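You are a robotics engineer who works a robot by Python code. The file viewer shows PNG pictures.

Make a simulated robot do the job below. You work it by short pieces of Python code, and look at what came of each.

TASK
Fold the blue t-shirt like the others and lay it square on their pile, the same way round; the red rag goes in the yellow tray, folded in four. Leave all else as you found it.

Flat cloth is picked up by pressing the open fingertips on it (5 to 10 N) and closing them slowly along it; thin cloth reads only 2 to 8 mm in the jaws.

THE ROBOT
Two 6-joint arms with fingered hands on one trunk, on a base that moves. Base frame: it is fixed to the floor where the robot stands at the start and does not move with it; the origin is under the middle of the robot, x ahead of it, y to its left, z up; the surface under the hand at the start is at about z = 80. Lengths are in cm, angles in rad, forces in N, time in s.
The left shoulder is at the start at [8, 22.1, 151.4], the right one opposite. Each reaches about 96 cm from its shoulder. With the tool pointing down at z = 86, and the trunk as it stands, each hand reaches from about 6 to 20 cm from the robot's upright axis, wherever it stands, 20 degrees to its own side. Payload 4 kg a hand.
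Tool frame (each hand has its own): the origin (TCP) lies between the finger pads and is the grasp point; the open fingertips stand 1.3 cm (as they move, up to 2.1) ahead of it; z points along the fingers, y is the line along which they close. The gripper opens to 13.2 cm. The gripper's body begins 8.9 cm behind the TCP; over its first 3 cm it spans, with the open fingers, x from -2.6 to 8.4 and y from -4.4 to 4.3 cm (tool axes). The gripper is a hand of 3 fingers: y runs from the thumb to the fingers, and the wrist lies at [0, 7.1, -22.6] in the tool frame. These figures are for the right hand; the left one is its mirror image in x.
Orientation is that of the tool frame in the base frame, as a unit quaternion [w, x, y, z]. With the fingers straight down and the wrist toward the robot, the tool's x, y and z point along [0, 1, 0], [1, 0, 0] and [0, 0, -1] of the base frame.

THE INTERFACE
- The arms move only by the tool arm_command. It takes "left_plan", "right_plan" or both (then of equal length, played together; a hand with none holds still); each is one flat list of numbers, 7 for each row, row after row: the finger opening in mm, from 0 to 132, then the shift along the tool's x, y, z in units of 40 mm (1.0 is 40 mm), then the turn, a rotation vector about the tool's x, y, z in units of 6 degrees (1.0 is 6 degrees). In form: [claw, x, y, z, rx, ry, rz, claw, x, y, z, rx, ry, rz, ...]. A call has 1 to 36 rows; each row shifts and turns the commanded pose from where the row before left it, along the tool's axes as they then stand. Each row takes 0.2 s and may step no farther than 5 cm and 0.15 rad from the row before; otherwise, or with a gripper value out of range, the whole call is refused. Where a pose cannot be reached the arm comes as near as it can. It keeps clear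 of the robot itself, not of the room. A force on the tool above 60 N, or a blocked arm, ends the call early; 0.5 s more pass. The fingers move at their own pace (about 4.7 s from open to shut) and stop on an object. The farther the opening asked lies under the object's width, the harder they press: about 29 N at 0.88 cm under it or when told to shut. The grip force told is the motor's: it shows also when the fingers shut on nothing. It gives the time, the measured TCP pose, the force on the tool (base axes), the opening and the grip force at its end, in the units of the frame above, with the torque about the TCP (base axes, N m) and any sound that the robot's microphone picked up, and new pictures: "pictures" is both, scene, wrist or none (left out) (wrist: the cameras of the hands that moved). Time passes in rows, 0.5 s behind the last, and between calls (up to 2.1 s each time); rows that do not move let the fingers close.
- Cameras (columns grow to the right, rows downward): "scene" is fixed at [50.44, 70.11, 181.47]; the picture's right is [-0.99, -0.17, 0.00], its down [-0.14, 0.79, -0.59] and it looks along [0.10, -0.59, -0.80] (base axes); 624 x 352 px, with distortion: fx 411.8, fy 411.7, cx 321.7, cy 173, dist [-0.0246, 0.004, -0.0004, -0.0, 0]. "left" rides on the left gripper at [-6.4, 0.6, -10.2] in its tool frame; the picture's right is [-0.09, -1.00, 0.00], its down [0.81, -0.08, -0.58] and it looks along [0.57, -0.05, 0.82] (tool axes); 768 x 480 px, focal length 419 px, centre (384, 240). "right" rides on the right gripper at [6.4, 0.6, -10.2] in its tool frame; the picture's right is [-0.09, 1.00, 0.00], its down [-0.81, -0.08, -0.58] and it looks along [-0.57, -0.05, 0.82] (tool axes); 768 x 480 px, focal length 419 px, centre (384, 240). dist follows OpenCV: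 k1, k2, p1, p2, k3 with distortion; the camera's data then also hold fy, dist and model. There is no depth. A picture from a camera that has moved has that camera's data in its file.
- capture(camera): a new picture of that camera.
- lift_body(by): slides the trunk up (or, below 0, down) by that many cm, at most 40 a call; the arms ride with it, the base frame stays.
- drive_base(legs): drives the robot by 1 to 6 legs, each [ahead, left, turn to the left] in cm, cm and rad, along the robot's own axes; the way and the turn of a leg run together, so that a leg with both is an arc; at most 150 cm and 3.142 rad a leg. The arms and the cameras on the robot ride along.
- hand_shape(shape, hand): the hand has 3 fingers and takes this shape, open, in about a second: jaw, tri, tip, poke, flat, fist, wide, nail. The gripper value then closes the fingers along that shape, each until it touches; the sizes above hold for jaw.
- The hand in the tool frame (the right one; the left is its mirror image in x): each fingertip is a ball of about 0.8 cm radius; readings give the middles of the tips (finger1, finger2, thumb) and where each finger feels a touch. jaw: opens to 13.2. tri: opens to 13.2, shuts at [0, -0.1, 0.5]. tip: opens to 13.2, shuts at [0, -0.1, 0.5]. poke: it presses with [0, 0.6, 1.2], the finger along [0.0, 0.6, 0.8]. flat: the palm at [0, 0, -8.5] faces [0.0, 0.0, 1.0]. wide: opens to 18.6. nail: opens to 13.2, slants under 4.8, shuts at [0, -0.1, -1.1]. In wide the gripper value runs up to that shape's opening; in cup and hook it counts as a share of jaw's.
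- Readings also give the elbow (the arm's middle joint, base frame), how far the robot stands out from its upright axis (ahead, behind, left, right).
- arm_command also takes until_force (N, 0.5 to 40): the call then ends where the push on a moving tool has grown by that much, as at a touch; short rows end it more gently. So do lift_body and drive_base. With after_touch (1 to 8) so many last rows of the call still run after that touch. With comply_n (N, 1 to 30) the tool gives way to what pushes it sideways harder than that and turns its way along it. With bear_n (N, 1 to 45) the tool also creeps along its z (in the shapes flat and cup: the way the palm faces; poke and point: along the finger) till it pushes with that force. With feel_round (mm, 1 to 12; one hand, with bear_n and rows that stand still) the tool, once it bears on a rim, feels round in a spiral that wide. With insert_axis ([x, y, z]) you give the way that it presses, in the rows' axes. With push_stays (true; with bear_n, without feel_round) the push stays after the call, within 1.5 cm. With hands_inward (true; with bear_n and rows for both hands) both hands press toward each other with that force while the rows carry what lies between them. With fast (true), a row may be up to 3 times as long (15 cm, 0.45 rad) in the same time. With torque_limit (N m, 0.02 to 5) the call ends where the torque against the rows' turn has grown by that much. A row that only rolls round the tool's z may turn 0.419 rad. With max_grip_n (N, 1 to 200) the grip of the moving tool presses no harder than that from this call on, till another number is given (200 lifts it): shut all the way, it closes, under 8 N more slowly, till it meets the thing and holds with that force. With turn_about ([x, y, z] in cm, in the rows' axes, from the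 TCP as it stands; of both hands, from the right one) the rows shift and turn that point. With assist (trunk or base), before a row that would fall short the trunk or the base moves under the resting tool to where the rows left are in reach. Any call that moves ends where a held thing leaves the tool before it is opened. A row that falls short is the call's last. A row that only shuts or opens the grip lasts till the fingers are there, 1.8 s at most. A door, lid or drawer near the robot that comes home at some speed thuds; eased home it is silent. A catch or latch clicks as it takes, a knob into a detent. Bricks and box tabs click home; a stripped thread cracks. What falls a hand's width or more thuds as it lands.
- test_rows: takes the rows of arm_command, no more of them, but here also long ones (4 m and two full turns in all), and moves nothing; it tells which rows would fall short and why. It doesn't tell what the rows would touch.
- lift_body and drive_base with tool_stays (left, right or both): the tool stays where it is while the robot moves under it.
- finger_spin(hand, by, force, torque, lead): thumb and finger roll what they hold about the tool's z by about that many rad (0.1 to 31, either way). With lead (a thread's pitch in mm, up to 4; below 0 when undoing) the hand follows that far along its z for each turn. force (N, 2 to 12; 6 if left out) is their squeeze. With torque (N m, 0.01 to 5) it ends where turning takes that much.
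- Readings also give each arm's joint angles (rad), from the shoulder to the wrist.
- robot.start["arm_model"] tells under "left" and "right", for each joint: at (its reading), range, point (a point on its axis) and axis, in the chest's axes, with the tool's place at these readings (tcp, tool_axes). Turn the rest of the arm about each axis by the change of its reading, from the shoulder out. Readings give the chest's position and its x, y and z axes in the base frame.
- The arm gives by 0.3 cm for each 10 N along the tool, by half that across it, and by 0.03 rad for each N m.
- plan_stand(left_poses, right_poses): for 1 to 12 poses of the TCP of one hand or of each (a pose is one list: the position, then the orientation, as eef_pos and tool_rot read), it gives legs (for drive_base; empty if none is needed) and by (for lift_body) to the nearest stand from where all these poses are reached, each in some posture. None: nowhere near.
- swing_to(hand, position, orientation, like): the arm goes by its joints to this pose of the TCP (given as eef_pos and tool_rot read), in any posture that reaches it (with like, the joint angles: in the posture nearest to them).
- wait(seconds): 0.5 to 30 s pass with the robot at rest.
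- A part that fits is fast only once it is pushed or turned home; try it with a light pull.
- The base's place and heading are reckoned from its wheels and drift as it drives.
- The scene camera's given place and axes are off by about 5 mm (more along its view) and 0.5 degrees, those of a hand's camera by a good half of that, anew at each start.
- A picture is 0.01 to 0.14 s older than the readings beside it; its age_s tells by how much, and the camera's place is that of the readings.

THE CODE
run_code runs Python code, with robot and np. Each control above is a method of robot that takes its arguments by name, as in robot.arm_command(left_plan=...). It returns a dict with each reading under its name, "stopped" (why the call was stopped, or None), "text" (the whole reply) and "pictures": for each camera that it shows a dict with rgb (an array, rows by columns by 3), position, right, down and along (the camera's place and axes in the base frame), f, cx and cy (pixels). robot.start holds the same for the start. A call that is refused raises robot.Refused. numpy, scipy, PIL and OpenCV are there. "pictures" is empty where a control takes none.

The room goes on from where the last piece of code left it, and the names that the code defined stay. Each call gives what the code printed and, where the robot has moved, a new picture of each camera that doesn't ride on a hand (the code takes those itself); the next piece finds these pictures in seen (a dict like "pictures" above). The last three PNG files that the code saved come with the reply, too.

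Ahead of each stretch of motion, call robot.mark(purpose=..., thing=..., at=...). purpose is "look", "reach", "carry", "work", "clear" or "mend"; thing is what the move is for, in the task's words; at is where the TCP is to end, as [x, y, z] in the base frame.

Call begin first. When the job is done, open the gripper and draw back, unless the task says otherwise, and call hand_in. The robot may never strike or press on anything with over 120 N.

Request:
begin()

```text
The code runs in /workdir/runs/start0.
t: 0.0
left_eef_pos: [44.21, 59.35, 91.39]
left_tool_rot: [0.0, 0.707, 0.707, -0.001]
left_wrist_force: [0.0, 0.0, 0.0]
left_ft_torque: [0.0, 0.0, 0.0]
left_grip_width: 13.17
left_gripper_force: 0.1
left_shape: jaw
left_fingertips: [[-1.18, 7.36, 0.53], [1.21, 7.34, 0.48], [0.05, -7.45, 0.37]]
left_joint angles: [0.712, 0.562, 0.0, 0.899, -0.475, -1.981, -0.787]
left_elbow: [25.6, 37.3, 121.7]
right_eef_pos: [56.71, -0.53, 91.52]
right_tool_rot: [0.0, 0.707, 0.708, 0.0]
right_wrist_force: [0.0, 0.0, 0.0]
right_ft_torque: [0.0, 0.0, 0.0]
right_grip_width: 13.17
right_gripper_force: 0.0
right_shape: jaw
right_fingertips: [[1.2, 7.44, 0.5], [-1.16, 7.42, 0.45], [-0.03, -7.5, 0.38]]
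right_joint angles: [-0.368, 0.684, 0.0, 0.686, 0.258, -2.019, 0.4]
right_elbow: [32.9, -12.5, 124.8]
trunk travel left (down, up): [-76.7, 7.3]
robot x, y, heading: [-0.08, 0.07, -0.001]
stands out: [70.0, 29.0, 65.0, 31.0]
chest position: [0.45, 0.25, 151.41]
chest axes: [[1.0, 0.0, -0.003], [0.0, 1.0, -0.0016], [0.003, 0.0016, 1.0]]
at 0 s; pictures: scene
```

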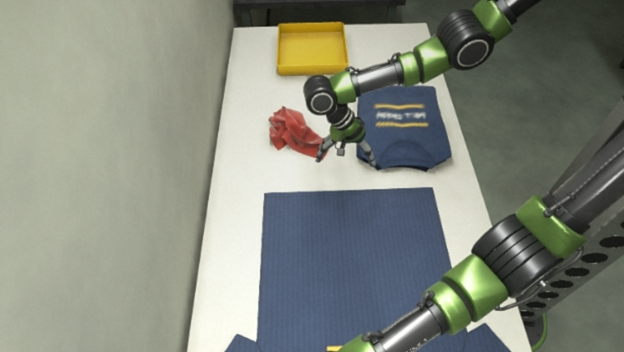

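```python
from PIL import Image
import cv2, json
print(robot.start.keys())
def save(p,name,scale=1):
    im=Image.fromarray(p['rgb'])
    if scale!=1: im=im.resize((int(im.width*scale),int(im.height*scale)),Image.LANCZOS)
    im.save(name)
P={}
for c in ['scene','left','right']:
    r=robot.capture(camera=c)
    print(r.keys())
    p=r['pictures'][c]; P[c]=p
    print({k:v for k,v in p.items() if k!='rgb'})
    save(p,c+'.png',2.5 if c=='scene' else 1.5)
print(robot.start['arm_model'])
```

```text
dict_keys(['stopped', 'text', 't', 'left_eef_pos', 'left_tool_rot', 'left_wrist_force', 'left_ft_torque', 'left_grip_width', 'left_gripper_force', 'left_shape', 'left_fingertips', 'left_joint angles', 'left_elbow', 'right_eef_pos', 'right_tool_rot', 'right_wrist_force', 'right_ft_torque', 'right_grip_width', 'right_gripper_force', 'right_shape', 'right_fingertips', 'right_joint angles', 'right_elbow', 'trunk travel left (down, up)', 'robot x, y, heading', 'stands out', 'chest position', 'chest axes', 'pictures', 'arm_model'])
dict_keys(['stopped', 'text', 'taken', 'pictures'])
{'position': array([ 50.44,  70.11, 181.47]), 'right': array([-0.9857, -0.1683,  0.    ]), 'down': array([-0.1353,  0.7928, -0.5943]), 'along': array([ 0.1   , -0.5858, -0.8042]), 'f': 411.8, 'cx': 321.7, 'cy': 173.0, 'fy': 411.7, 'dist': array([-0.0246,  0.004 , -0.0004, -0.    ,  0.    ]), 'model': 'radial', 'age_s': 0.054}
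dict_keys(['stopped', 'text', 'taken', 'pictures'])
{'position': array([ 44.81,  53.07, 101.55]), 'right': array([-0.9956, -0.0934,  0.0014]), 'down': array([-0.0756,  0.8154,  0.574 ]), 'along': array([-0.0548,  0.5713, -0.8188]), 'f': 418.8, 'cx': 384.0, 'cy': 240.0, 'age_s': 0.047}
dict_keys(['stopped', 'text', 'taken', 'pictures'])
{'position': array([ 57.33,   5.85, 101.73]), 'right': array([ 9.959e-01, -9.010e-02, -4.000e-04]), 'down': array([-0.0735, -0.8146,  0.5754]), 'along': array([-0.0522, -0.573 , -0.8179]), 'f': 418.8, 'cx': 384.0, 'cy': 240.0, 'age_s': 0.03}
{'left': {'at': [0.71244, 0.56235, 0.0, 0.89884, -0.4749, -1.98077, -0.78714], 'range': [[-1.8675, 1.8675], [-1.15192, 2.16421], [0.0, 0.0], [0.03491, 2.56563], [-2.86234, 2.86234], [-2.00713, 2.00713], [-3.00197, 3.00197]], 'point': [[7.51, 21.82, 10.43], [7.55, 21.84, 0.07], [12.11, 25.78, -9.43], [25.19, 37.06, -29.55], [33.13, 43.9, -34.49], [50.63, 59.02, -36.96], [46.15, 59.03, -42.34]], 'axis': [[-0.003, -0.0016, 1.0], [0.6537, -0.7567, 0.0007], [0.0, 0.0, 0.0], [0.6537, -0.7567, 0.0007], [-0.7525, -0.6499, 0.1062], [0.5448, -0.705, -0.4541], [0.6393, -0.0013, 0.769]], 'slides': [False, False, False, False, False, False, False], 'tcp': [43.66, 59.06, -59.55], 'tool_axes': [[-0.0001, 1.0, 0.0017], [1.0, 0.0001, 0.0046], [0.0046, 0.0017, -1.0]]}, 'right': {'at': [-0.36826, 0.68469, 0.0, 0.68644, 0.25866, -2.01952, 0.39968], 'range': [[-1.8675, 1.8675], [-1.15192, 2.16421], [0.0, 0.0], [0.03491, 2.56563], [-2.86234, 2.86234], [-2.00713, 2.00713], [-3.00197, 3.00197]], 'point': [[7.51, -22.34, 10.36], [7.55, -22.33, 0.0], [14.21, -19.75, -8.69], [32.5, -12.69, -26.55], [41.82, -9.09, -32.41], [63.1, -0.88, -36.94], [58.63, -0.87, -42.33]], 'axis': [[0.003, 0.0016, -1.0], [0.3599, -0.933, -0.0004], [0.0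, 0.0, 0.0], [0.3599, -0.933, -0.0004], [0.9151, 0.3531, -0.1949], [0.3014, -0.9198, -0.2512], [-0.6384, 0.001, -0.7697]], 'slides': [False, False, False, False, False, False, False], 'tcp': [56.16, -0.82, -59.54], 'tool_axes': [[-0.0021, 1.0, 0.003], [1.0, 0.0021, 0.0057], [0.0057, 0.0031, -1.0]]}}
at 0 s; pictures: scene.png, left.png, right.png
```

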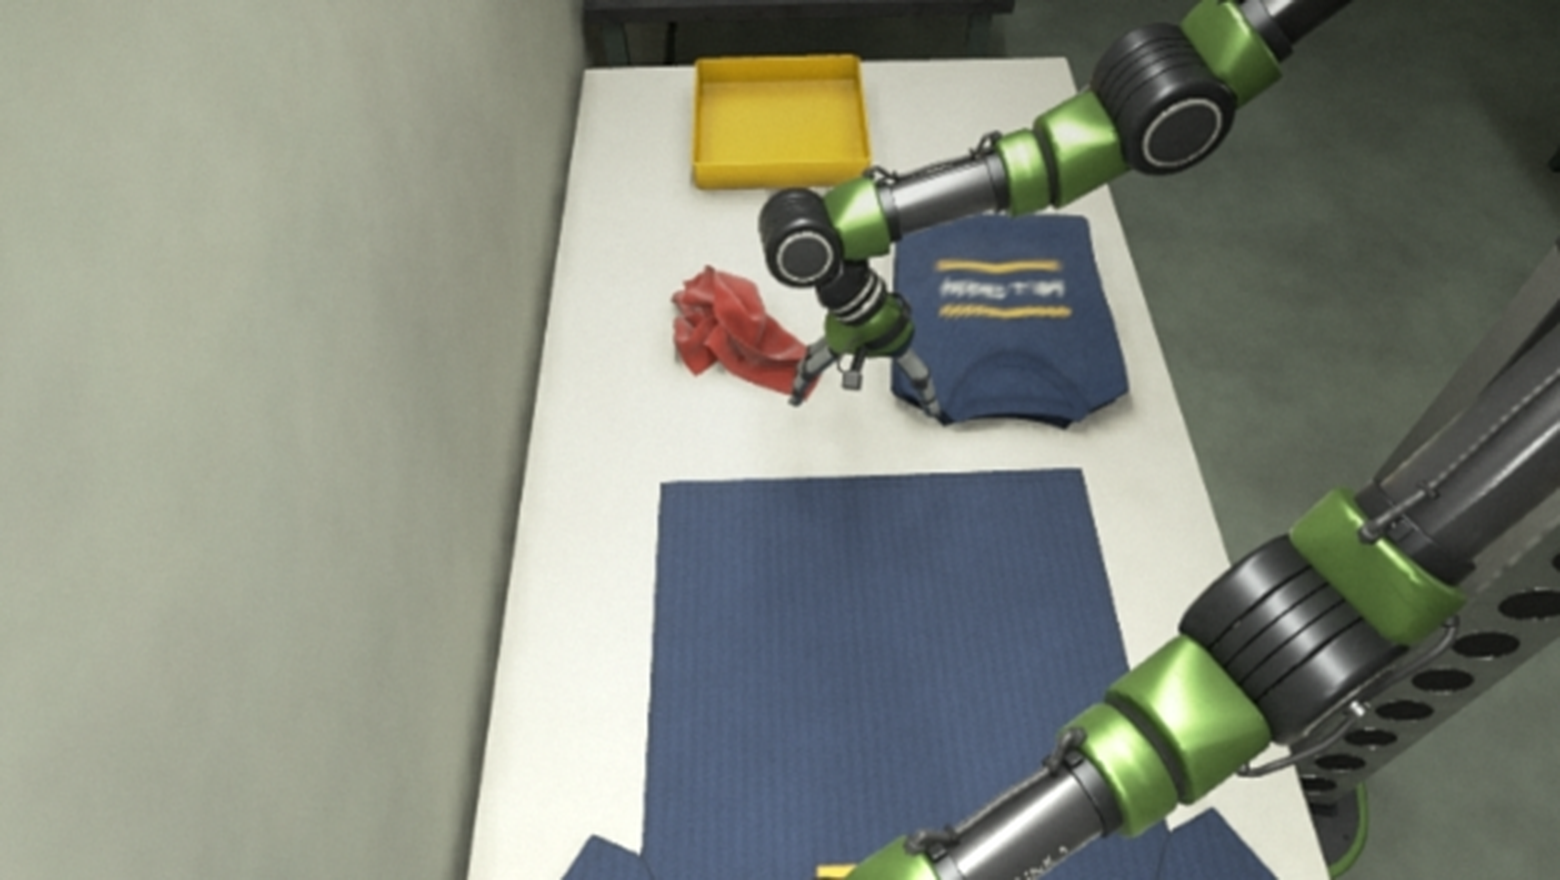

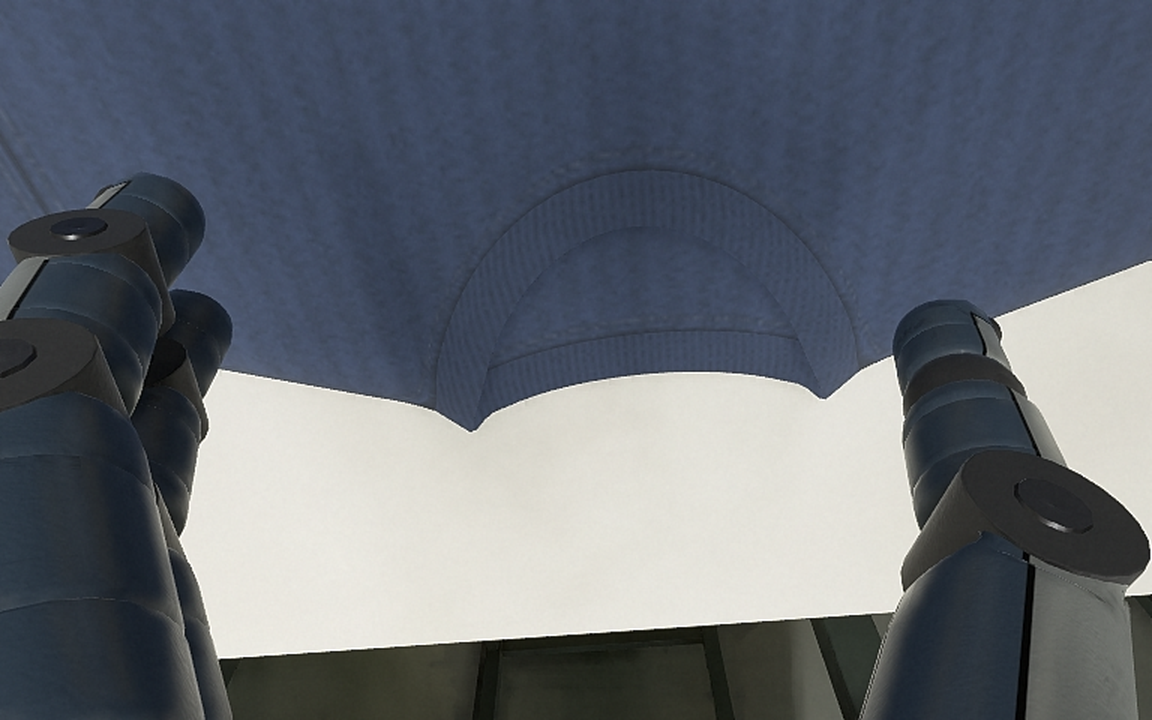

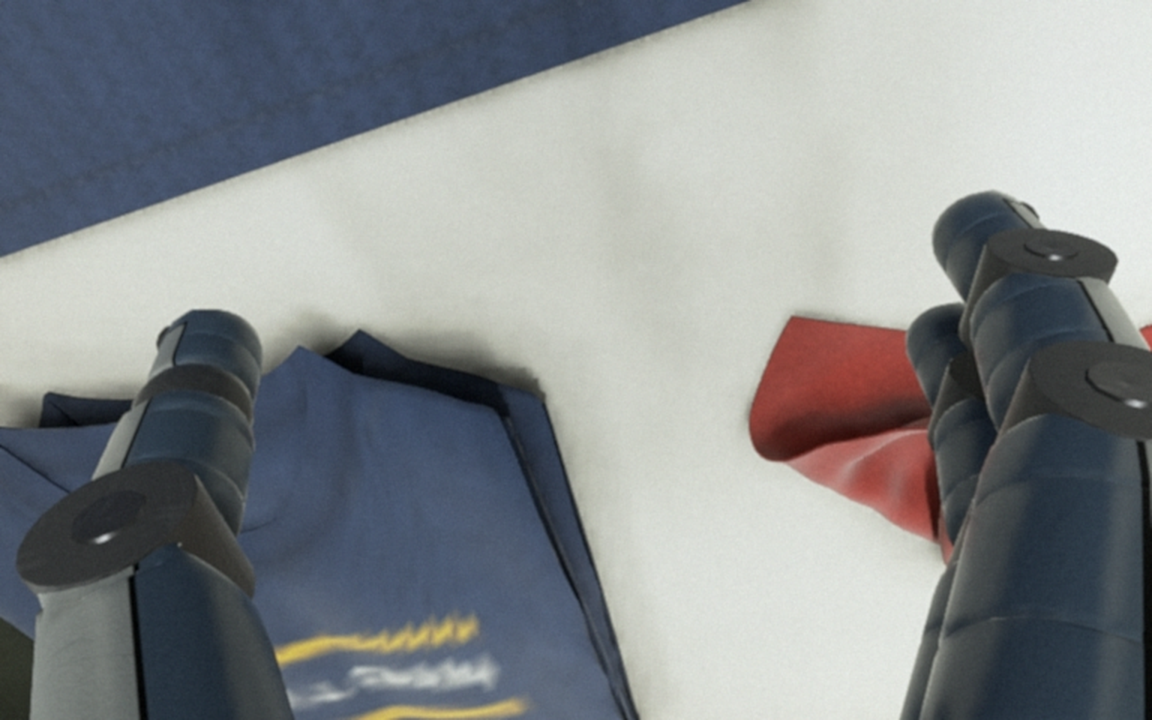

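```python
def proj(p,X):
    X=np.asarray(X,float); d=X-p['position']
    x=d@p['right']; y=d@p['down']; z=d@p['along']
    zz=np.where(z>1e-3,z,np.nan)
    x=x/zz; y=y/zz
    if 'dist' in p:
        k1,k2,p1,p2,k3=p['dist']; r2=x*x+y*y
        rad=1+k1*r2+k2*r2**2+k3*r2**3
        x,y=x*rad+2*p1*x*y+p2*(r2+2*x*x), y*rad+p1*(r2+2*y*y)+2*p2*x*y
    return np.stack([p['cx']+p['f']*x,p['cy']+p.get('fy',p['f'])*y],-1)
def ray(p,u,v):
    x=(u-p['cx'])/p['f']; y=(v-p['cy'])/p.get('fy',p['f'])
    if 'dist' in p:
        K=np.array([[p['f'],0,p['cx']],[0,p['fy'],p['cy']],[0,0,1]])
        x,y=cv2.undistortPoints(np.array([[[u,v]]],float),K,np.array(p['dist']))[0,0]
    d=p['along']+x*p['right']+y*p['down']
    return d/np.linalg.norm(d)
def bp(p,u,v,z=80):
    d=ray(p,u,v); t=(z-p['position'][2])/d[2]
    return p['position']+t*d
def ortho(p,x0,x1,y0,y1,z=80,s=10,grid=10,name=None,gain=1.0):
    # image: up = +x, left = +y
    xs=np.arange(x1,x0,-1/s); ys=np.arange(y1,y0,-1/s)
    X,Y=np.meshgrid(xs,ys,indexing='ij')
    uv=proj(p,np.stack([X,Y,np.full_like(X,z)],-1)).astype(np.float32)
    uv=np.nan_to_num(uv,nan=-1)
    im=cv2.remap(np.ascontiguousarray(p['rgb']),uv[...,0],uv[...,1],cv2.INTER_CUBIC)
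    if gain!=1: im=np.clip(255*(im/255.)**(1/gain),0,255).astype(np.uint8)
    if grid:
        ov=im.copy()
        for x in np.arange(np.ceil(x0/grid)*grid,x1,grid):
            r=int((x1-x)*s); cv2.line(ov,(0,r),(im.shape[1],r),(0,255,255),1)
        for y in np.arange(np.ceil(y0/grid)*grid,y1,grid):
            c=int((y1-y)*s); cv2.line(ov,(c,0),(c,im.shape[0]),(0,255,255),1)
        im=cv2.addWeighted(ov,0.35,im,0.65,0)
        for x in np.arange(np.ceil(x0/grid)*grid,x1,grid):
            r=int((x1-x)*s); cv2.putText(im,'%g'%x,(2,r-2),0,0.45,(255,0,255),1)
        for y in np.arange(np.ceil(y0/grid)*grid,y1,grid):
            c=int((y1-y)*s); cv2.putText(im,'%g'%y,(c+2,12),0,0.45,(255,0,255),1)
    if name: Image.fromarray(im).save(name)
    return im
ortho(P['scene'],5,105,-85,95,s=8,name='o1.png')
ortho(P['left'],15,85,35,105,s=12,name='o2.png',grid=5)
ortho(P['right'],15,85,-50,20,s=12,name='o3.png',grid=5)
```

```text
at 0 s; pictures: o1.png, o2.png, o3.png
```

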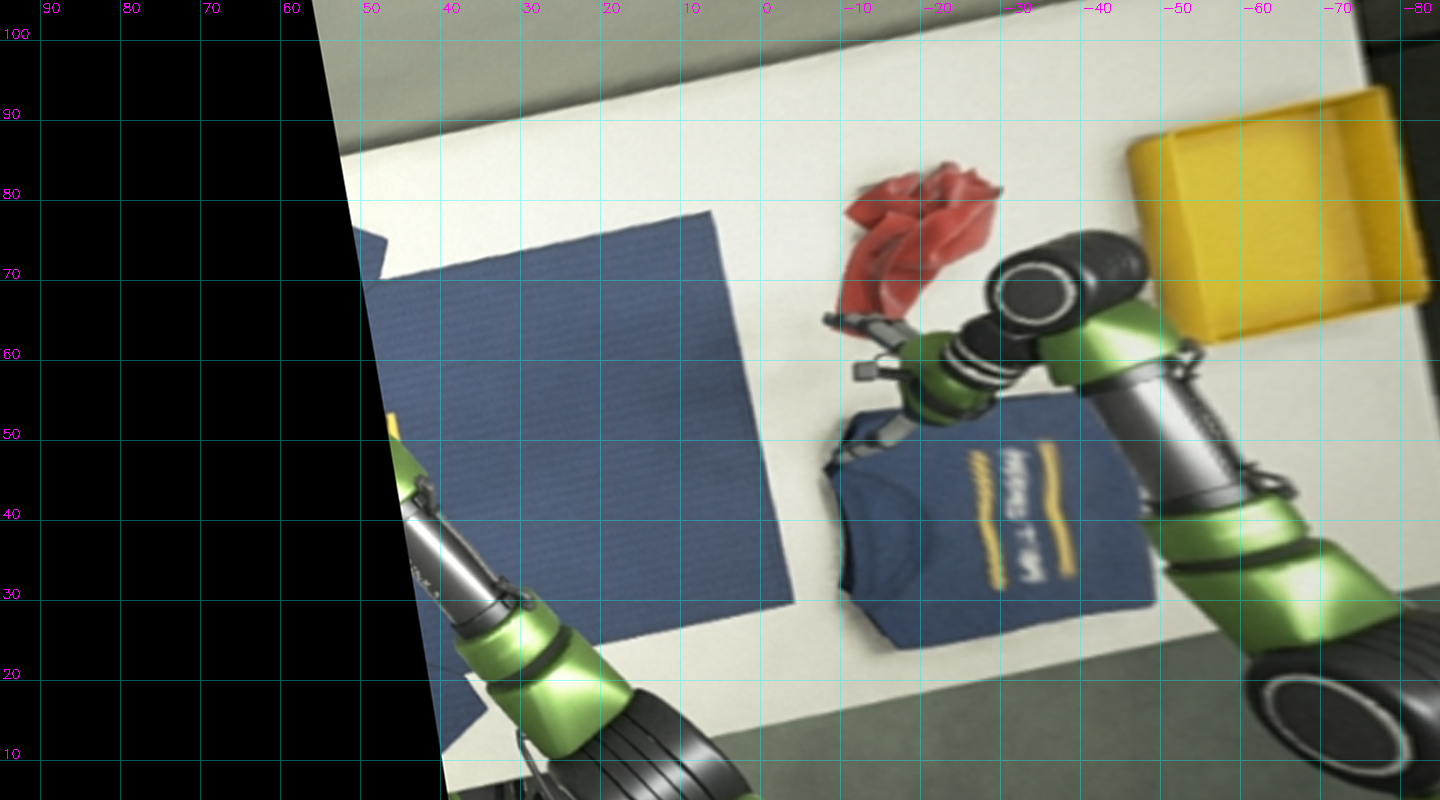

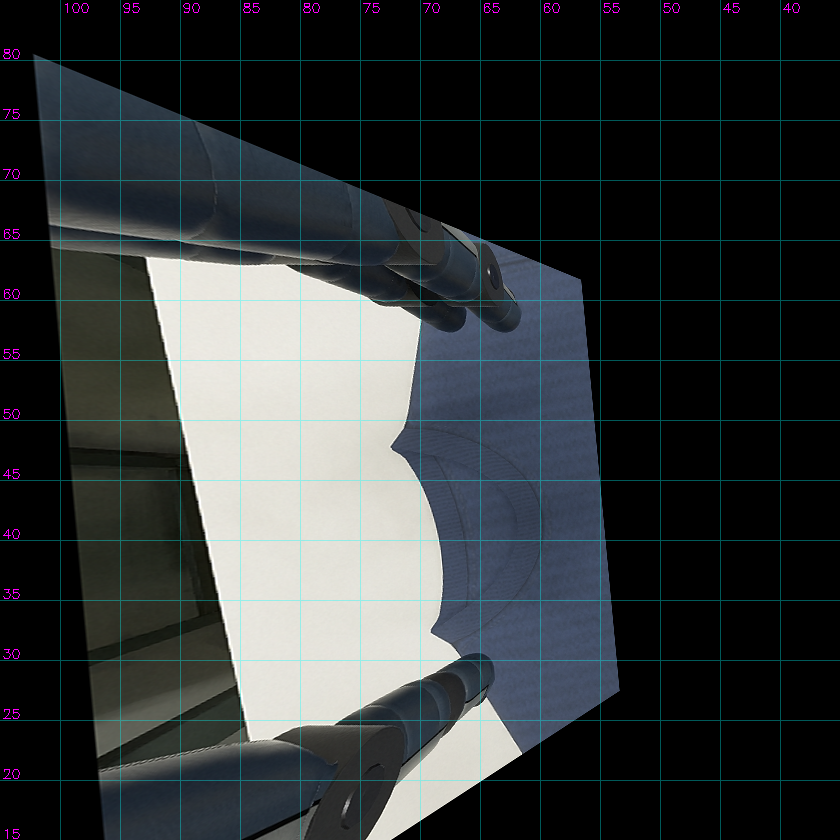

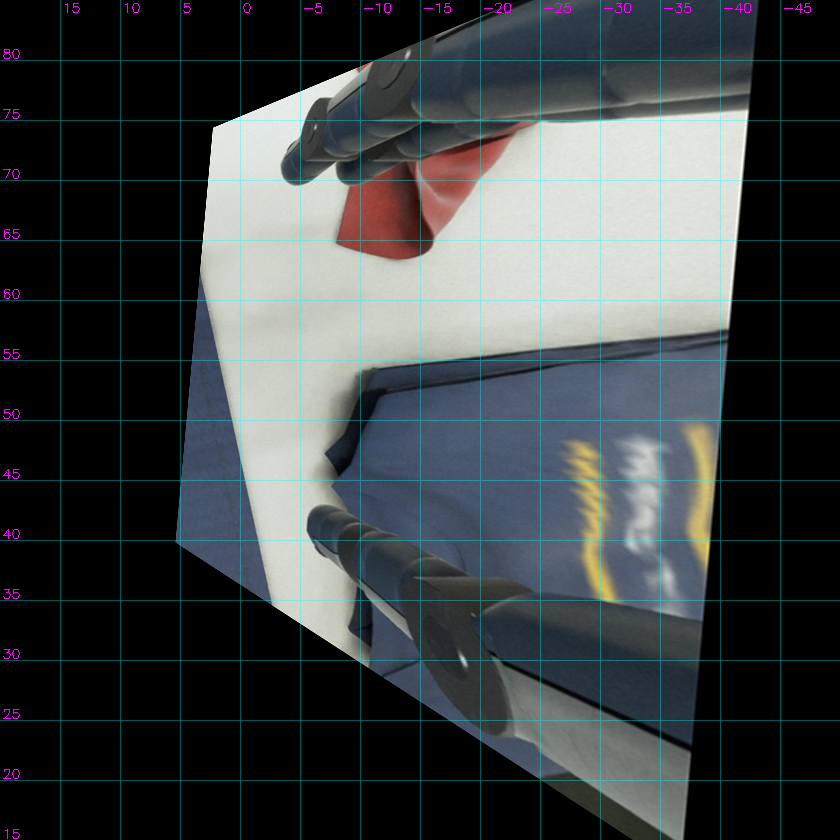

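```python
import time
def crop(p,u0,v0,u1,v1,s,name,gain=1.0,grid=None):
    im=np.ascontiguousarray(p['rgb'][v0:v1,u0:u1])
    im=cv2.resize(im,None,fx=s,fy=s,interpolation=cv2.INTER_CUBIC)
    if gain!=1: im=np.clip(255*(im/255.)**(1/gain),0,255).astype(np.uint8)
    if grid:
        for u in range((u0//grid+1)*grid,u1,grid):
            c=int((u-u0+0.5)*s); cv2.line(im,(c,0),(c,8),(255,0,255),1); cv2.putText(im,str(u),(c+2,18),0,0.4,(255,0,255),1)
        for v in range((v0//grid+1)*grid,v1,grid):
            r=int((v-v0+0.5)*s); cv2.line(im,(0,r),(8,r),(255,0,255),1); cv2.putText(im,str(v),(10,r+4),0,0.4,(255,0,255),1)
    Image.fromarray(im).save(name)
def avgcap(c,n=6):
    ps=[robot.capture(camera=c)['pictures'][c] for _ in range(n)]
    p=dict(ps[-1]); p['rgb']=np.mean([q['rgb'].astype(float) for q in ps],0).round().astype(np.uint8)
    return p
P['scene']=avgcap('scene'); P['right']=avgcap('right')
crop(P['scene'],340,70,470,190,8,'c1.png',1.6,10)
crop(P['right'],0,190,450,480,3,'c2.png',1.8,20)
crop(P['scene'],255,95,340,170,12,'c3.png',1.2,10)
```

```text
at 0 s; pictures: c1.png, c2.png, c3.png
```

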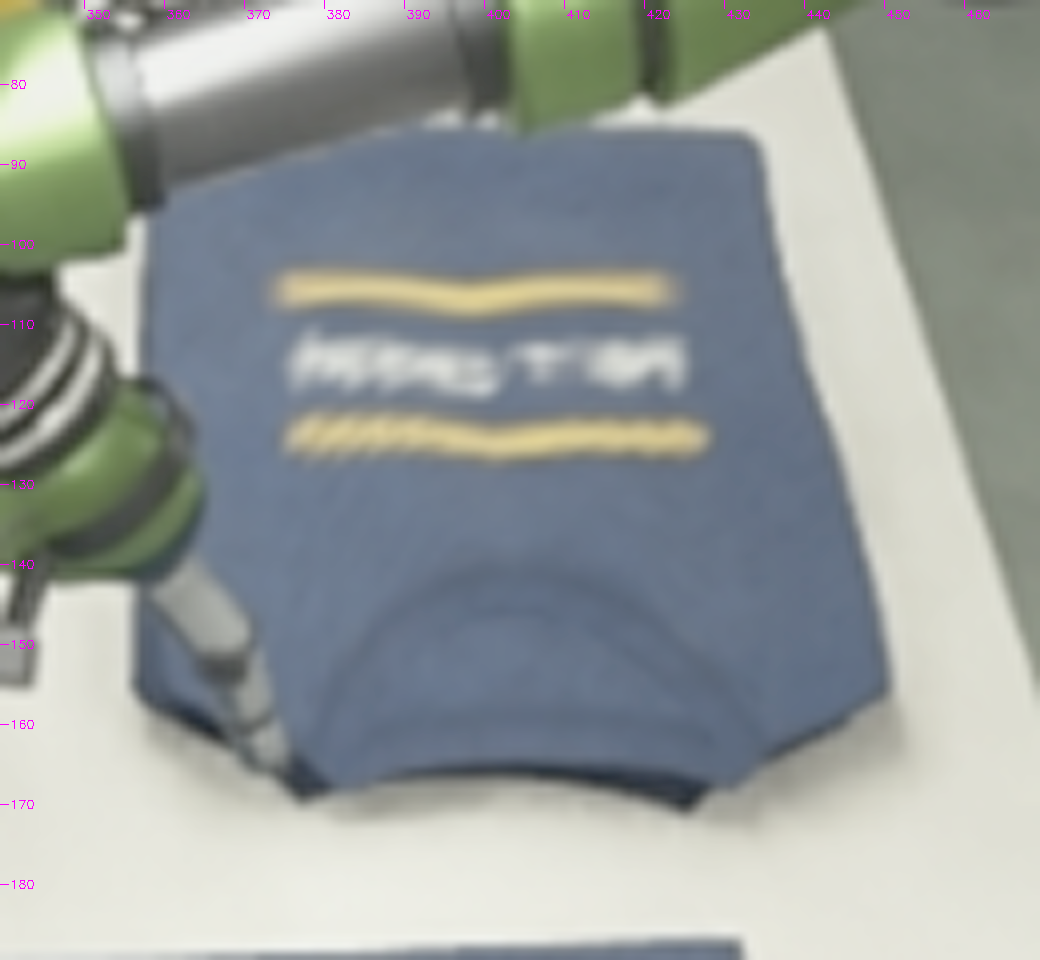

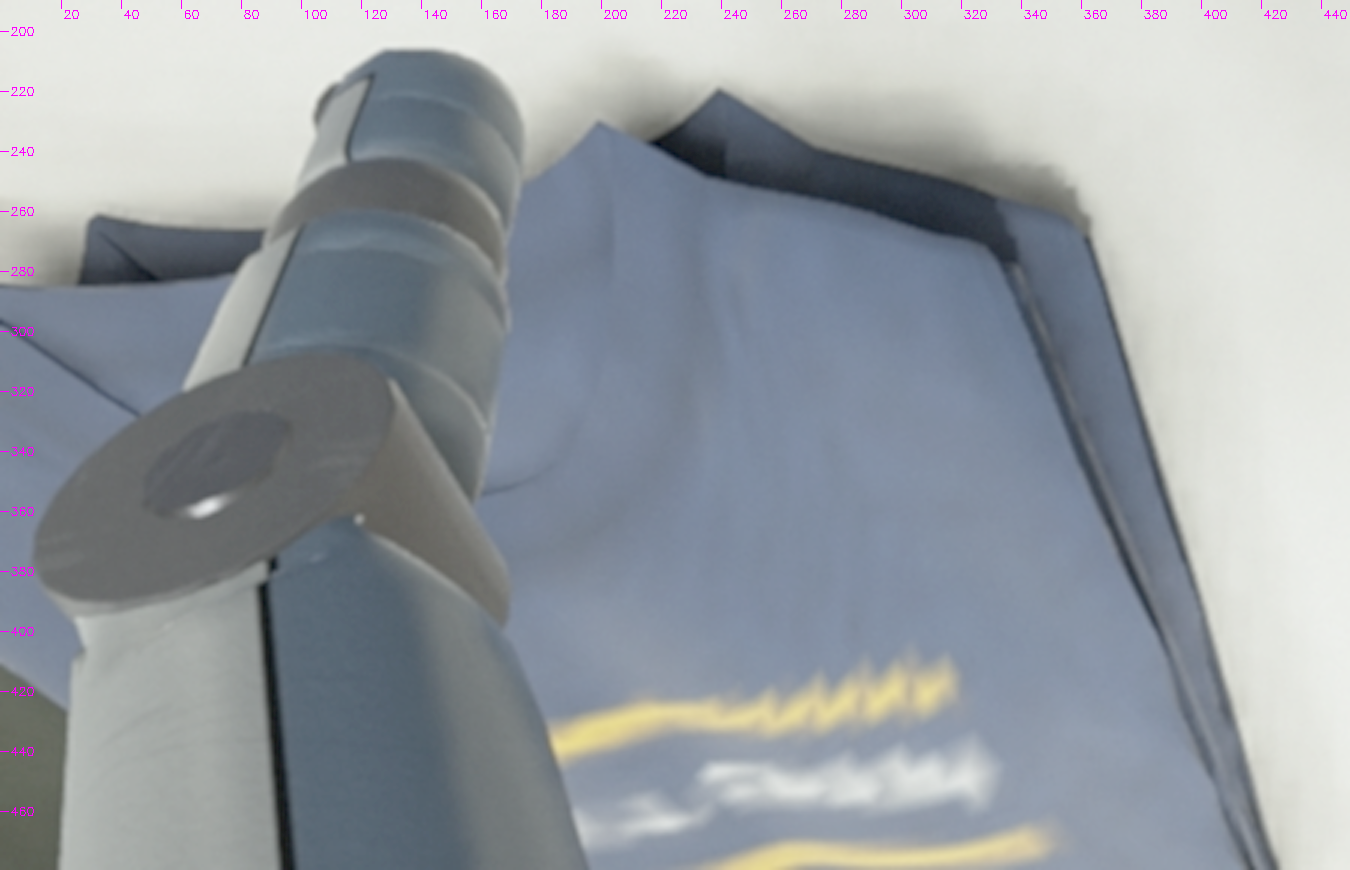

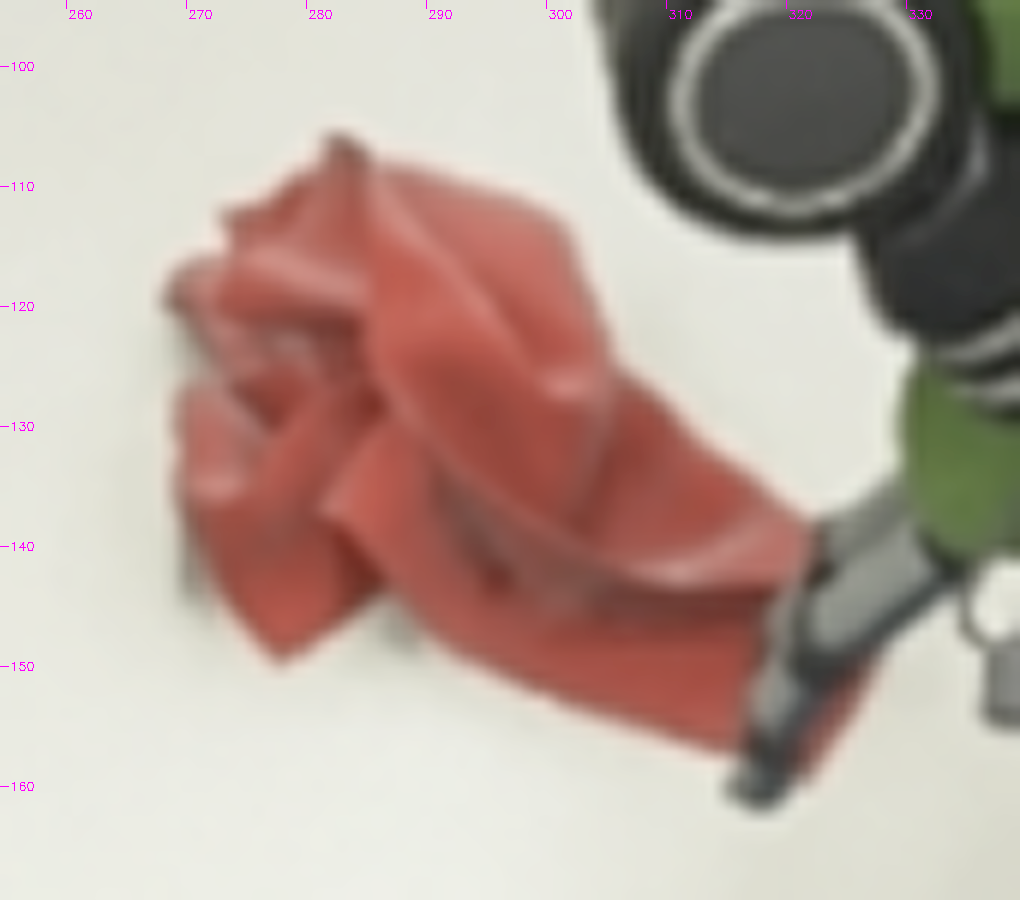

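```python
from scipy.spatial.transform import Rotation as Rot, Slerp
from scipy.optimize import least_squares
def tri(obs):
    A=np.zeros((3,3)); b=np.zeros(3)
    for p,u,v in obs:
        d=ray(p,u,v); M=np.eye(3)-np.outer(d,d); A+=M; b+=M@p['position']
    X=np.linalg.solve(A,b)
    return X,[np.linalg.norm(np.cross(X-p['position'],ray(p,u,v))) for p,u,v in obs]
S=P['scene']
# table edges
pts=[bp(S,1066/2.5,58/2.5),bp(S,1228/2.5,558/2.5),bp(S,1330/2.5,878/2.5)]
far=[bp(S,585/2.5,70/2.5),bp(S,468/2.5,878/2.5)]
print(np.round(pts,1),np.round(far,1))
for a,b in [(pts[0],pts[2]),(far[0],far[1])]:
    d=b-a; print(np.degrees(np.arctan2(-d[0],d[1])))
hem=[bp(S,661/2.5-.3,483/2.5-.3),bp(S,1081/2.5-.3,468/2.5-.3)]
print(hem,np.degrees(np.arctan2(*(hem[0]-hem[1])[[1,0]])),np.linalg.norm(hem[0]-hem[1]))
print('top collar peak',tri([(S,381,168),(P['right'],199.5,230.5)]))
print('low collar peak',tri([(S,377,169.5),(P['right'],239.5,219.5)]))
print('low collar peak2',tri([(S,425.5,171),(P['right'],32,261)]))
print('rag corner',tri([(S,321.5,160),(P['right'],792/1.5,317/1.5)]))
print('print bar',tri([(S,375.5,124),(P['right'],316,416)]))
TH=np.radians(12.0)
U=np.array([np.cos(TH),np.sin(TH),0]); V=np.array([-np.sin(TH),np.cos(TH),0]); Z=np.array([0,0,1.])
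RT=np.stack([U,V,Z],1)
def T(X): return np.asarray(X)@RT
def B(X): return np.asarray(X,float)@RT.T
def orthoT(p,u0,u1,v0,v1,z=80,s=10,grid=10,name=None,gain=1.0):
    q=dict(p)
    for k in ['position','right','down','along']: q[k]=T(p[k])
    return ortho(q,u0,u1,v0,v1,z,s,grid,name,gain)
orthoT(S,5,100,-100,45,s=10,name='o1.png',grid=5)
orthoT(S,15,55,-60,-10,z=84,s=20,name='o2.png',grid=5,gain=1.5)
orthoT(P['left'],25,85,35,85,z=80,s=16,name='o3.png',grid=5,gain=1.5)
```

```text
[[ 32.8 -88.6  80. ]
 [ 12.9   5.5  80. ]
 [  5.8  39.1  80. ]] [[111.7 -71.7  80. ]
 [ 85.3  52.5  80. ]]
11.91356866137674
11.99546877580869
[array([78.63022162,  6.288848  , 80.        ]), array([29.59787246, -4.25977552, 80.        ])] 12.141327969956542 50.15420941398343
top collar peak (array([45.49244788, -6.79641187, 81.9854564 ]), [np.float64(0.3606806540640781), np.float64(0.360680654064072)])
low collar peak (array([46.59566167, -8.05691305, 79.17829094]), [np.float64(0.4771752056542521), np.float64(0.4771752056542685)])
low collar peak2 (array([31.63542654, -9.93558484, 79.32809568]), [np.float64(0.41710049016004275), np.float64(0.41710049016005374)])
rag corner (array([63.35682955, -5.33035354, 84.35462061]), [np.float64(0.06731688163163228), np.float64(0.06731688163161688)])
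print bar (array([ 48.74384107, -25.56531346,  81.59605413]), [np.float64(0.055330863096847774), np.float64(0.055330863096850105)])
at 0 s; pictures: o1.png, o2.png, o3.png
```

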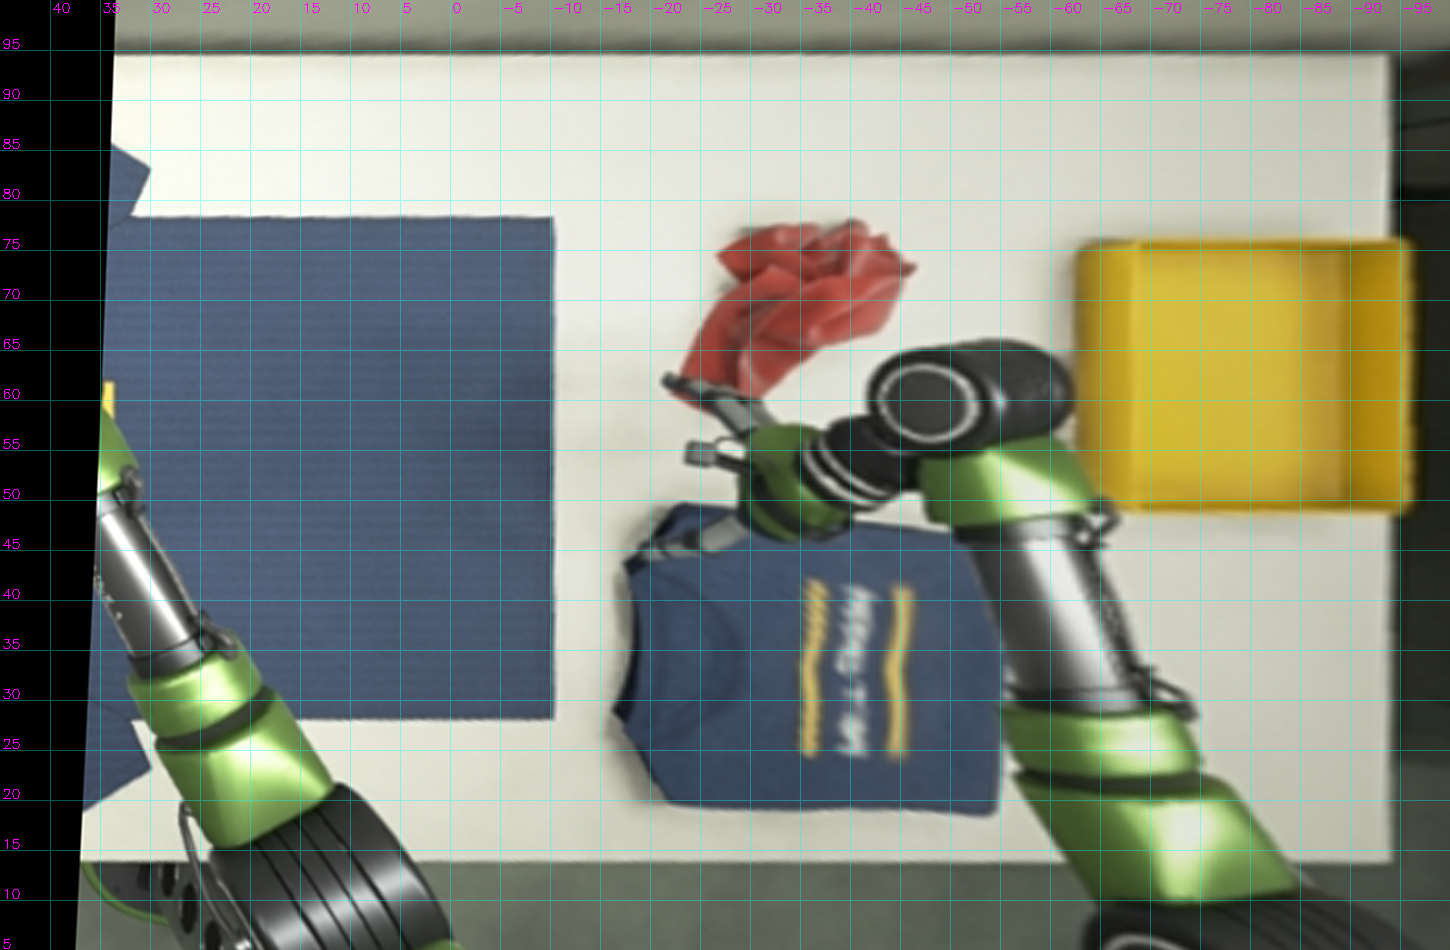

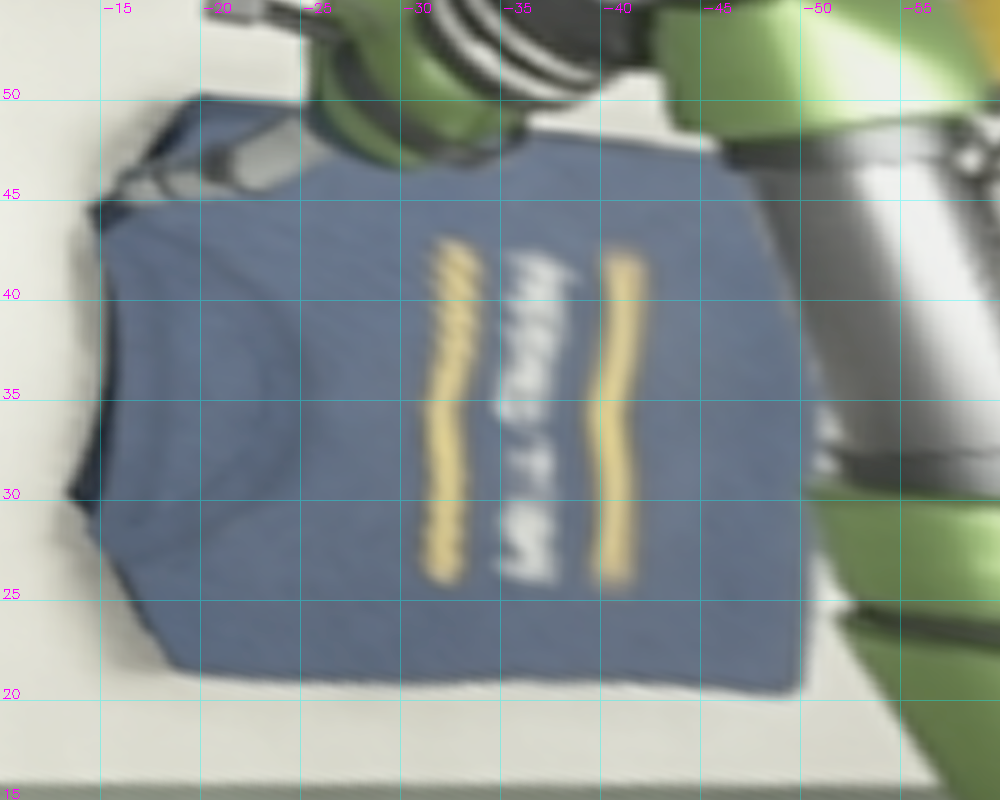

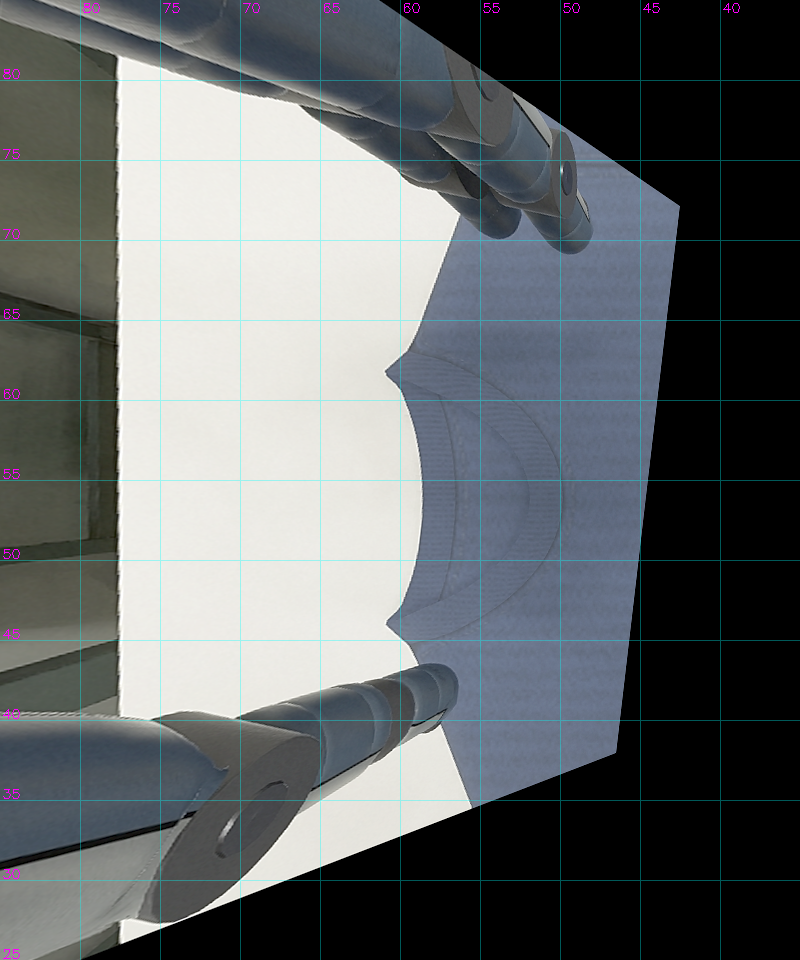

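```python
AM=robot.start['arm_model']
def expm(ax,a):
    x,y,z=ax; c,s=np.cos(a),np.sin(a); C=1-c
    return np.array([[c+x*x*C,x*y*C-z*s,x*z*C+y*s],[y*x*C+z*s,c+y*y*C,y*z*C-x*s],[z*x*C-y*s,z*y*C+x*s,c+z*z*C]])
MM={}
for h in AM:
    m=AM[h]; ax=np.array(m['axis'],float); n=np.linalg.norm(ax,axis=1); ax[n>0]/=n[n>0,None]
    MM[h]=dict(at=np.array(m['at']),pt=np.array(m['point']),ax=ax,tcp=np.array(m['tcp']),R=Rot.from_matrix(np.array(m['tool_axes']).T).as_matrix(),rng=np.array(m['range']))
JI=[0,1,3,4,5,6]
def fk(h,q,full=False):
    m=MM[h]; R=np.eye(3); t=np.zeros(3); pts=[]; axs=[]
    for i in JI:
        pts.append(R@m['pt'][i]+t); axs.append(R@m['ax'][i])
        Ri=expm(m['ax'][i],q[i]-m['at'][i]); t=t+R@(m['pt'][i]-Ri@m['pt'][i]); R=R@Ri
    if full: return R@m['tcp']+t,R@m['R'],np.array(pts),np.array(axs)
    return R@m['tcp']+t,R@m['R']
def ik(h,p,R,q0,lim=True,it=60):
    q=np.array(q0,float); rng=MM[h]['rng']
    for _ in range(it):
        pp,RR,pts,axs=fk(h,q,True)
        e=np.r_[p-pp,20*Rot.from_matrix(R@RR.T).as_rotvec()]
        if np.linalg.norm(e)<1e-2: break
        J=np.r_[np.cross(axs,pp-pts).T,20*axs.T]
        dq=J.T@np.linalg.solve(J@J.T+1.0*np.eye(6),e)
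        dq*=min(1,0.4/np.abs(dq).max())
        q[JI]+=dq
        if lim: q=np.clip(q,rng[:,0],rng[:,1])
    return q,np.linalg.norm(e)
def margin(h,q):
    rng=MM[h]['rng']; return np.minimum(q-rng[:,0],rng[:,1]-q)[JI].min()
def toolR(yaw,lean=0,leandir=0):
    # in table frame: yaw = direction of tool y from +U (deg, ccw); lean: hand top leans toward direction leandir
    a=np.radians(yaw); y=np.array([np.cos(a),np.sin(a),0]); z=np.array([0,0,-1.]); x=np.cross(y,z)
    R=np.stack([x,y,z],1); d=np.radians(leandir)
    return expm(np.array([-np.sin(d),np.cos(d),0]),np.radians(lean))@R
def inchest(pT,RT_,stand):
    # stand=(u,v,heading rel. table deg,chest z)
    Rc=expm(Z,np.radians(stand[2])); c=np.array([stand[0],stand[1],stand[3]])+Rc@np.array([0.5,0.2,0])
    return Rc.T@(np.asarray(pT,float)-c),Rc.T@RT_
def ikT(h,pT,R,stand,q0=None,lim=True):
    p,Rr=inchest(pT,R,stand)
    return ik(h,p,Rr,MM[h]['at'] if q0 is None else q0,lim)
np.set_printoptions(precision=2,suppress=True,linewidth=160)
for cz in [151,140,130,122]:
  for yaw in [0,90,180]:
    print('cz',cz,'yaw',yaw)
    for (u,z) in [(39,81),(65,107),(68,81),(42,107),(75,81)]:
        q0=MM['left']['at'].copy(); q0[6]+= np.radians(yaw)*0.9
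        best=None
        for q7 in [-2.5,-1,0,1,2.5]:
            q0[6]=q7
            q,e=ikT('left',[u,55,z],toolR(yaw),(0,24,0,cz),q0)
            if best is None or e<best[1]-0.05: best=(q,e)
        print('   ',u,z,best[0],round(best[1],2),round(margin('left',best[0]),2))
import shutil; print(shutil.which('gcc'),shutil.which('g++'))
```

```text
cz 151 yaw 0
    39 81 [ 0.23  0.06  0.    1.31 -0.17 -2.01 -0.26] 1.51 0.0
    65 107 [ 0.13  0.83  0.    0.94 -0.14 -2.01 -0.21] 14.1 0.0
    68 81 [ 0.13  0.68  0.    0.56 -0.08 -1.83 -0.13] 8.85 0.18
    42 107 [-0.01  0.3   0.    2.15 -0.85 -2.01 -0.85] 34.37 0.0
    75 81 [ 0.12  0.9   0.    0.18 -0.07 -1.6  -0.1 ] 13.62 0.15
cz 151 yaw 90
    39 81 [ 0.48 -0.05  0.    1.44  0.62 -1.73  1.08] 0.0 0.28
    65 107 [ 0.27  0.63  0.    1.23  0.74 -1.97  1.56] 0.0 0.04
    68 81 [ 0.26  0.69  0.    0.45  0.64 -1.37  1.11] 5.84 0.42
    42 107 [ 0.46  0.09  0.    2.08  0.88 -2.01  1.68] 8.67 0.0
    75 81 [ 0.23  0.75  0.    0.43  0.61 -1.36  1.16] 10.98 0.4
cz 151 yaw 180
    39 81 [ 0.36 -0.3   0.    1.67  0.34 -0.73  2.6 ] 0.0 0.4
    65 107 [ 0.18  0.4   0.    1.62  0.12 -1.33  2.98] 0.01 0.02
    68 81 [ 0.17  0.63  0.    0.44  0.28 -0.4   2.75] 0.0 0.25
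    42 107 [ 0.32 -0.16  0.    2.32  0.21 -1.5   2.88] 0.0 0.12
    75 81 [ 0.15  0.69  0.    0.43  0.11 -0.42  2.94] 5.19 0.06
cz 140 yaw 0
    39 81 [ 0.22  0.02  0.    1.74 -0.22 -2.01 -0.34] 13.45 0.0
    65 107 [ 0.11  0.93  0.    1.26 -0.26 -2.01 -0.34] 26.88 0.0
    68 81 [ 0.13  0.82  0.    0.53 -0.09 -2.   -0.14] 4.17 0.01
    42 107 [ 0.04  0.63  0.    1.82 -1.9  -2.01 -1.93] 32.92 0.0
    75 81 [ 0.12  0.9   0.    0.43 -0.07 -1.97 -0.12] 9.91 0.04
cz 140 yaw 90
    39 81 [ 0.48 -0.09  0.    1.8   0.67 -1.99  1.29] 0.0 0.02
    65 107 [ 0.28  0.74  0.    1.38  0.84 -2.01  1.76] 4.41 0.0
    68 81 [ 0.26  0.88  0.    0.32  0.68 -1.45  1.14] 0.01 0.28
    42 107 [ 0.49  0.32  0.    2.21  1.24 -2.01  2.13] 14.72 0.0
    75 81 [ 0.23  0.85  0.    0.48  0.64 -1.5   1.23] 5.42 0.45
cz 140 yaw 180
    39 81 [ 0.36 -0.34  0.    2.02  0.27 -1.03  2.72] 0.0 0.28
    65 107 [ 0.18  0.54  0.    1.75  0.11 -1.6   3.  ] 0.16 0.0
    68 81 [ 0.17  0.44  0.    1.12  0.14 -0.87  2.92] 0.0 0.08
    42 107 [ 0.32  0.07  0.    2.49  0.22 -1.89  2.96] 0.0 0.04
    75 81 [ 0.15  0.74  0.    0.61  0.16 -0.66  2.9 ] 0.0 0.1
cz 130 yaw 0
    39 81 [ 0.13  0.11  0.    2.16 -0.44 -2.01 -0.53] 28.74 0.0
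    65 107 [ 0.03  1.13  0.    1.28 -0.62 -2.01 -0.64] 33.5 0.0
    68 81 [ 0.13  1.06  0.    0.28 -0.09 -2.01 -0.14] 0.4 0.0
    42 107 [ 0.17  0.8   0.    1.84 -2.65 -2.01 -2.79] 27.94 0.0
    75 81 [ 0.12  0.95  0.    0.57 -0.09 -2.01 -0.14] 4.69 0.0
cz 130 yaw 90
    39 81 [ 0.49 -0.04  0.    2.06  0.79 -2.01  1.52] 6.28 0.0
    65 107 [ 0.28  0.89  0.    1.42  0.95 -2.01  1.95] 8.22 0.0
    68 81 [ 0.26  0.72  0.    0.93  0.69 -1.8   1.42] 0.0 0.2
    42 107 [ 0.49  0.58  0.    2.23  1.64 -2.01  2.62] 16.22 0.0
    75 81 [ 0.23  0.99  0.    0.43  0.66 -1.6   1.3 ] 1.78 0.4
cz 130 yaw 180
    39 81 [ 0.36 -0.3   0.    2.29  0.23 -1.33  2.81] 0.0 0.2
    65 107 [ 0.18  0.71  0.    1.8   0.12 -1.82  3.  ] 0.72 0.0
    68 81 [ 0.17  0.45  0.    1.4   0.12 -1.16  2.97] 0.0 0.04
    42 107 [ 0.32  0.41  0.    2.56  0.26 -2.01  3.  ] 8.81 0.0
    75 81 [ 0.15  0.66  0.    1.03  0.11 -1.01  2.97] 0.01 0.03
cz 122 yaw 0
    39 81 [-0.04  0.36  0.    2.09 -1.33 -2.01 -1.3 ] 34.5 0.0
    65 107 [ 0.    1.32  0.    1.12 -0.8  -2.01 -0.81] 34.23 0.0
    68 81 [ 0.13  0.98  0.    0.72 -0.12 -2.01 -0.19] 12.06 0.0
    42 107 [ 0.19  0.92  0.    1.9  -2.82 -2.01 -2.99] 22.9 0.0
    75 81 [ 0.12  1.09  0.    0.5  -0.09 -2.01 -0.15] 3.5 0.0
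cz 122 yaw 90
    39 81 [ 0.51  0.08  0.    2.21  0.99 -2.01  1.79] 11.89 0.0
    65 107 [ 0.29  1.05  0.    1.39  1.05 -2.01  2.09] 10.31 0.0
    68 81 [ 0.26  0.74  0.    1.12  0.74 -1.96  1.57] 0.0 0.04
    42 107 [ 0.48  0.79  0.    2.2   1.88 -2.01  2.92] 15.25 0.0
    75 81 [ 0.23  1.06  0.    0.51  0.69 -1.73  1.39] 0.0 0.28
cz 122 yaw 180
    39 81 [ 0.36 -0.19  0.    2.45  0.23 -1.6   2.87] 0.0 0.11
    65 107 [ 0.18  0.88  0.    1.77  0.12 -1.96  3.  ] 1.12 0.0
    68 81 [ 0.17  0.5   0.    1.54  0.11 -1.36  2.99] 0.01 0.01
    42 107 [ 0.37  0.81  0.    2.57  0.53 -2.01 -2.95] 20.2 0.0
    75 81 [ 0.15  0.7   0.    1.21  0.1  -1.22  2.99] 0.01 0.01
None None
at 0 s; pictures: none, as the robot has not moved
```

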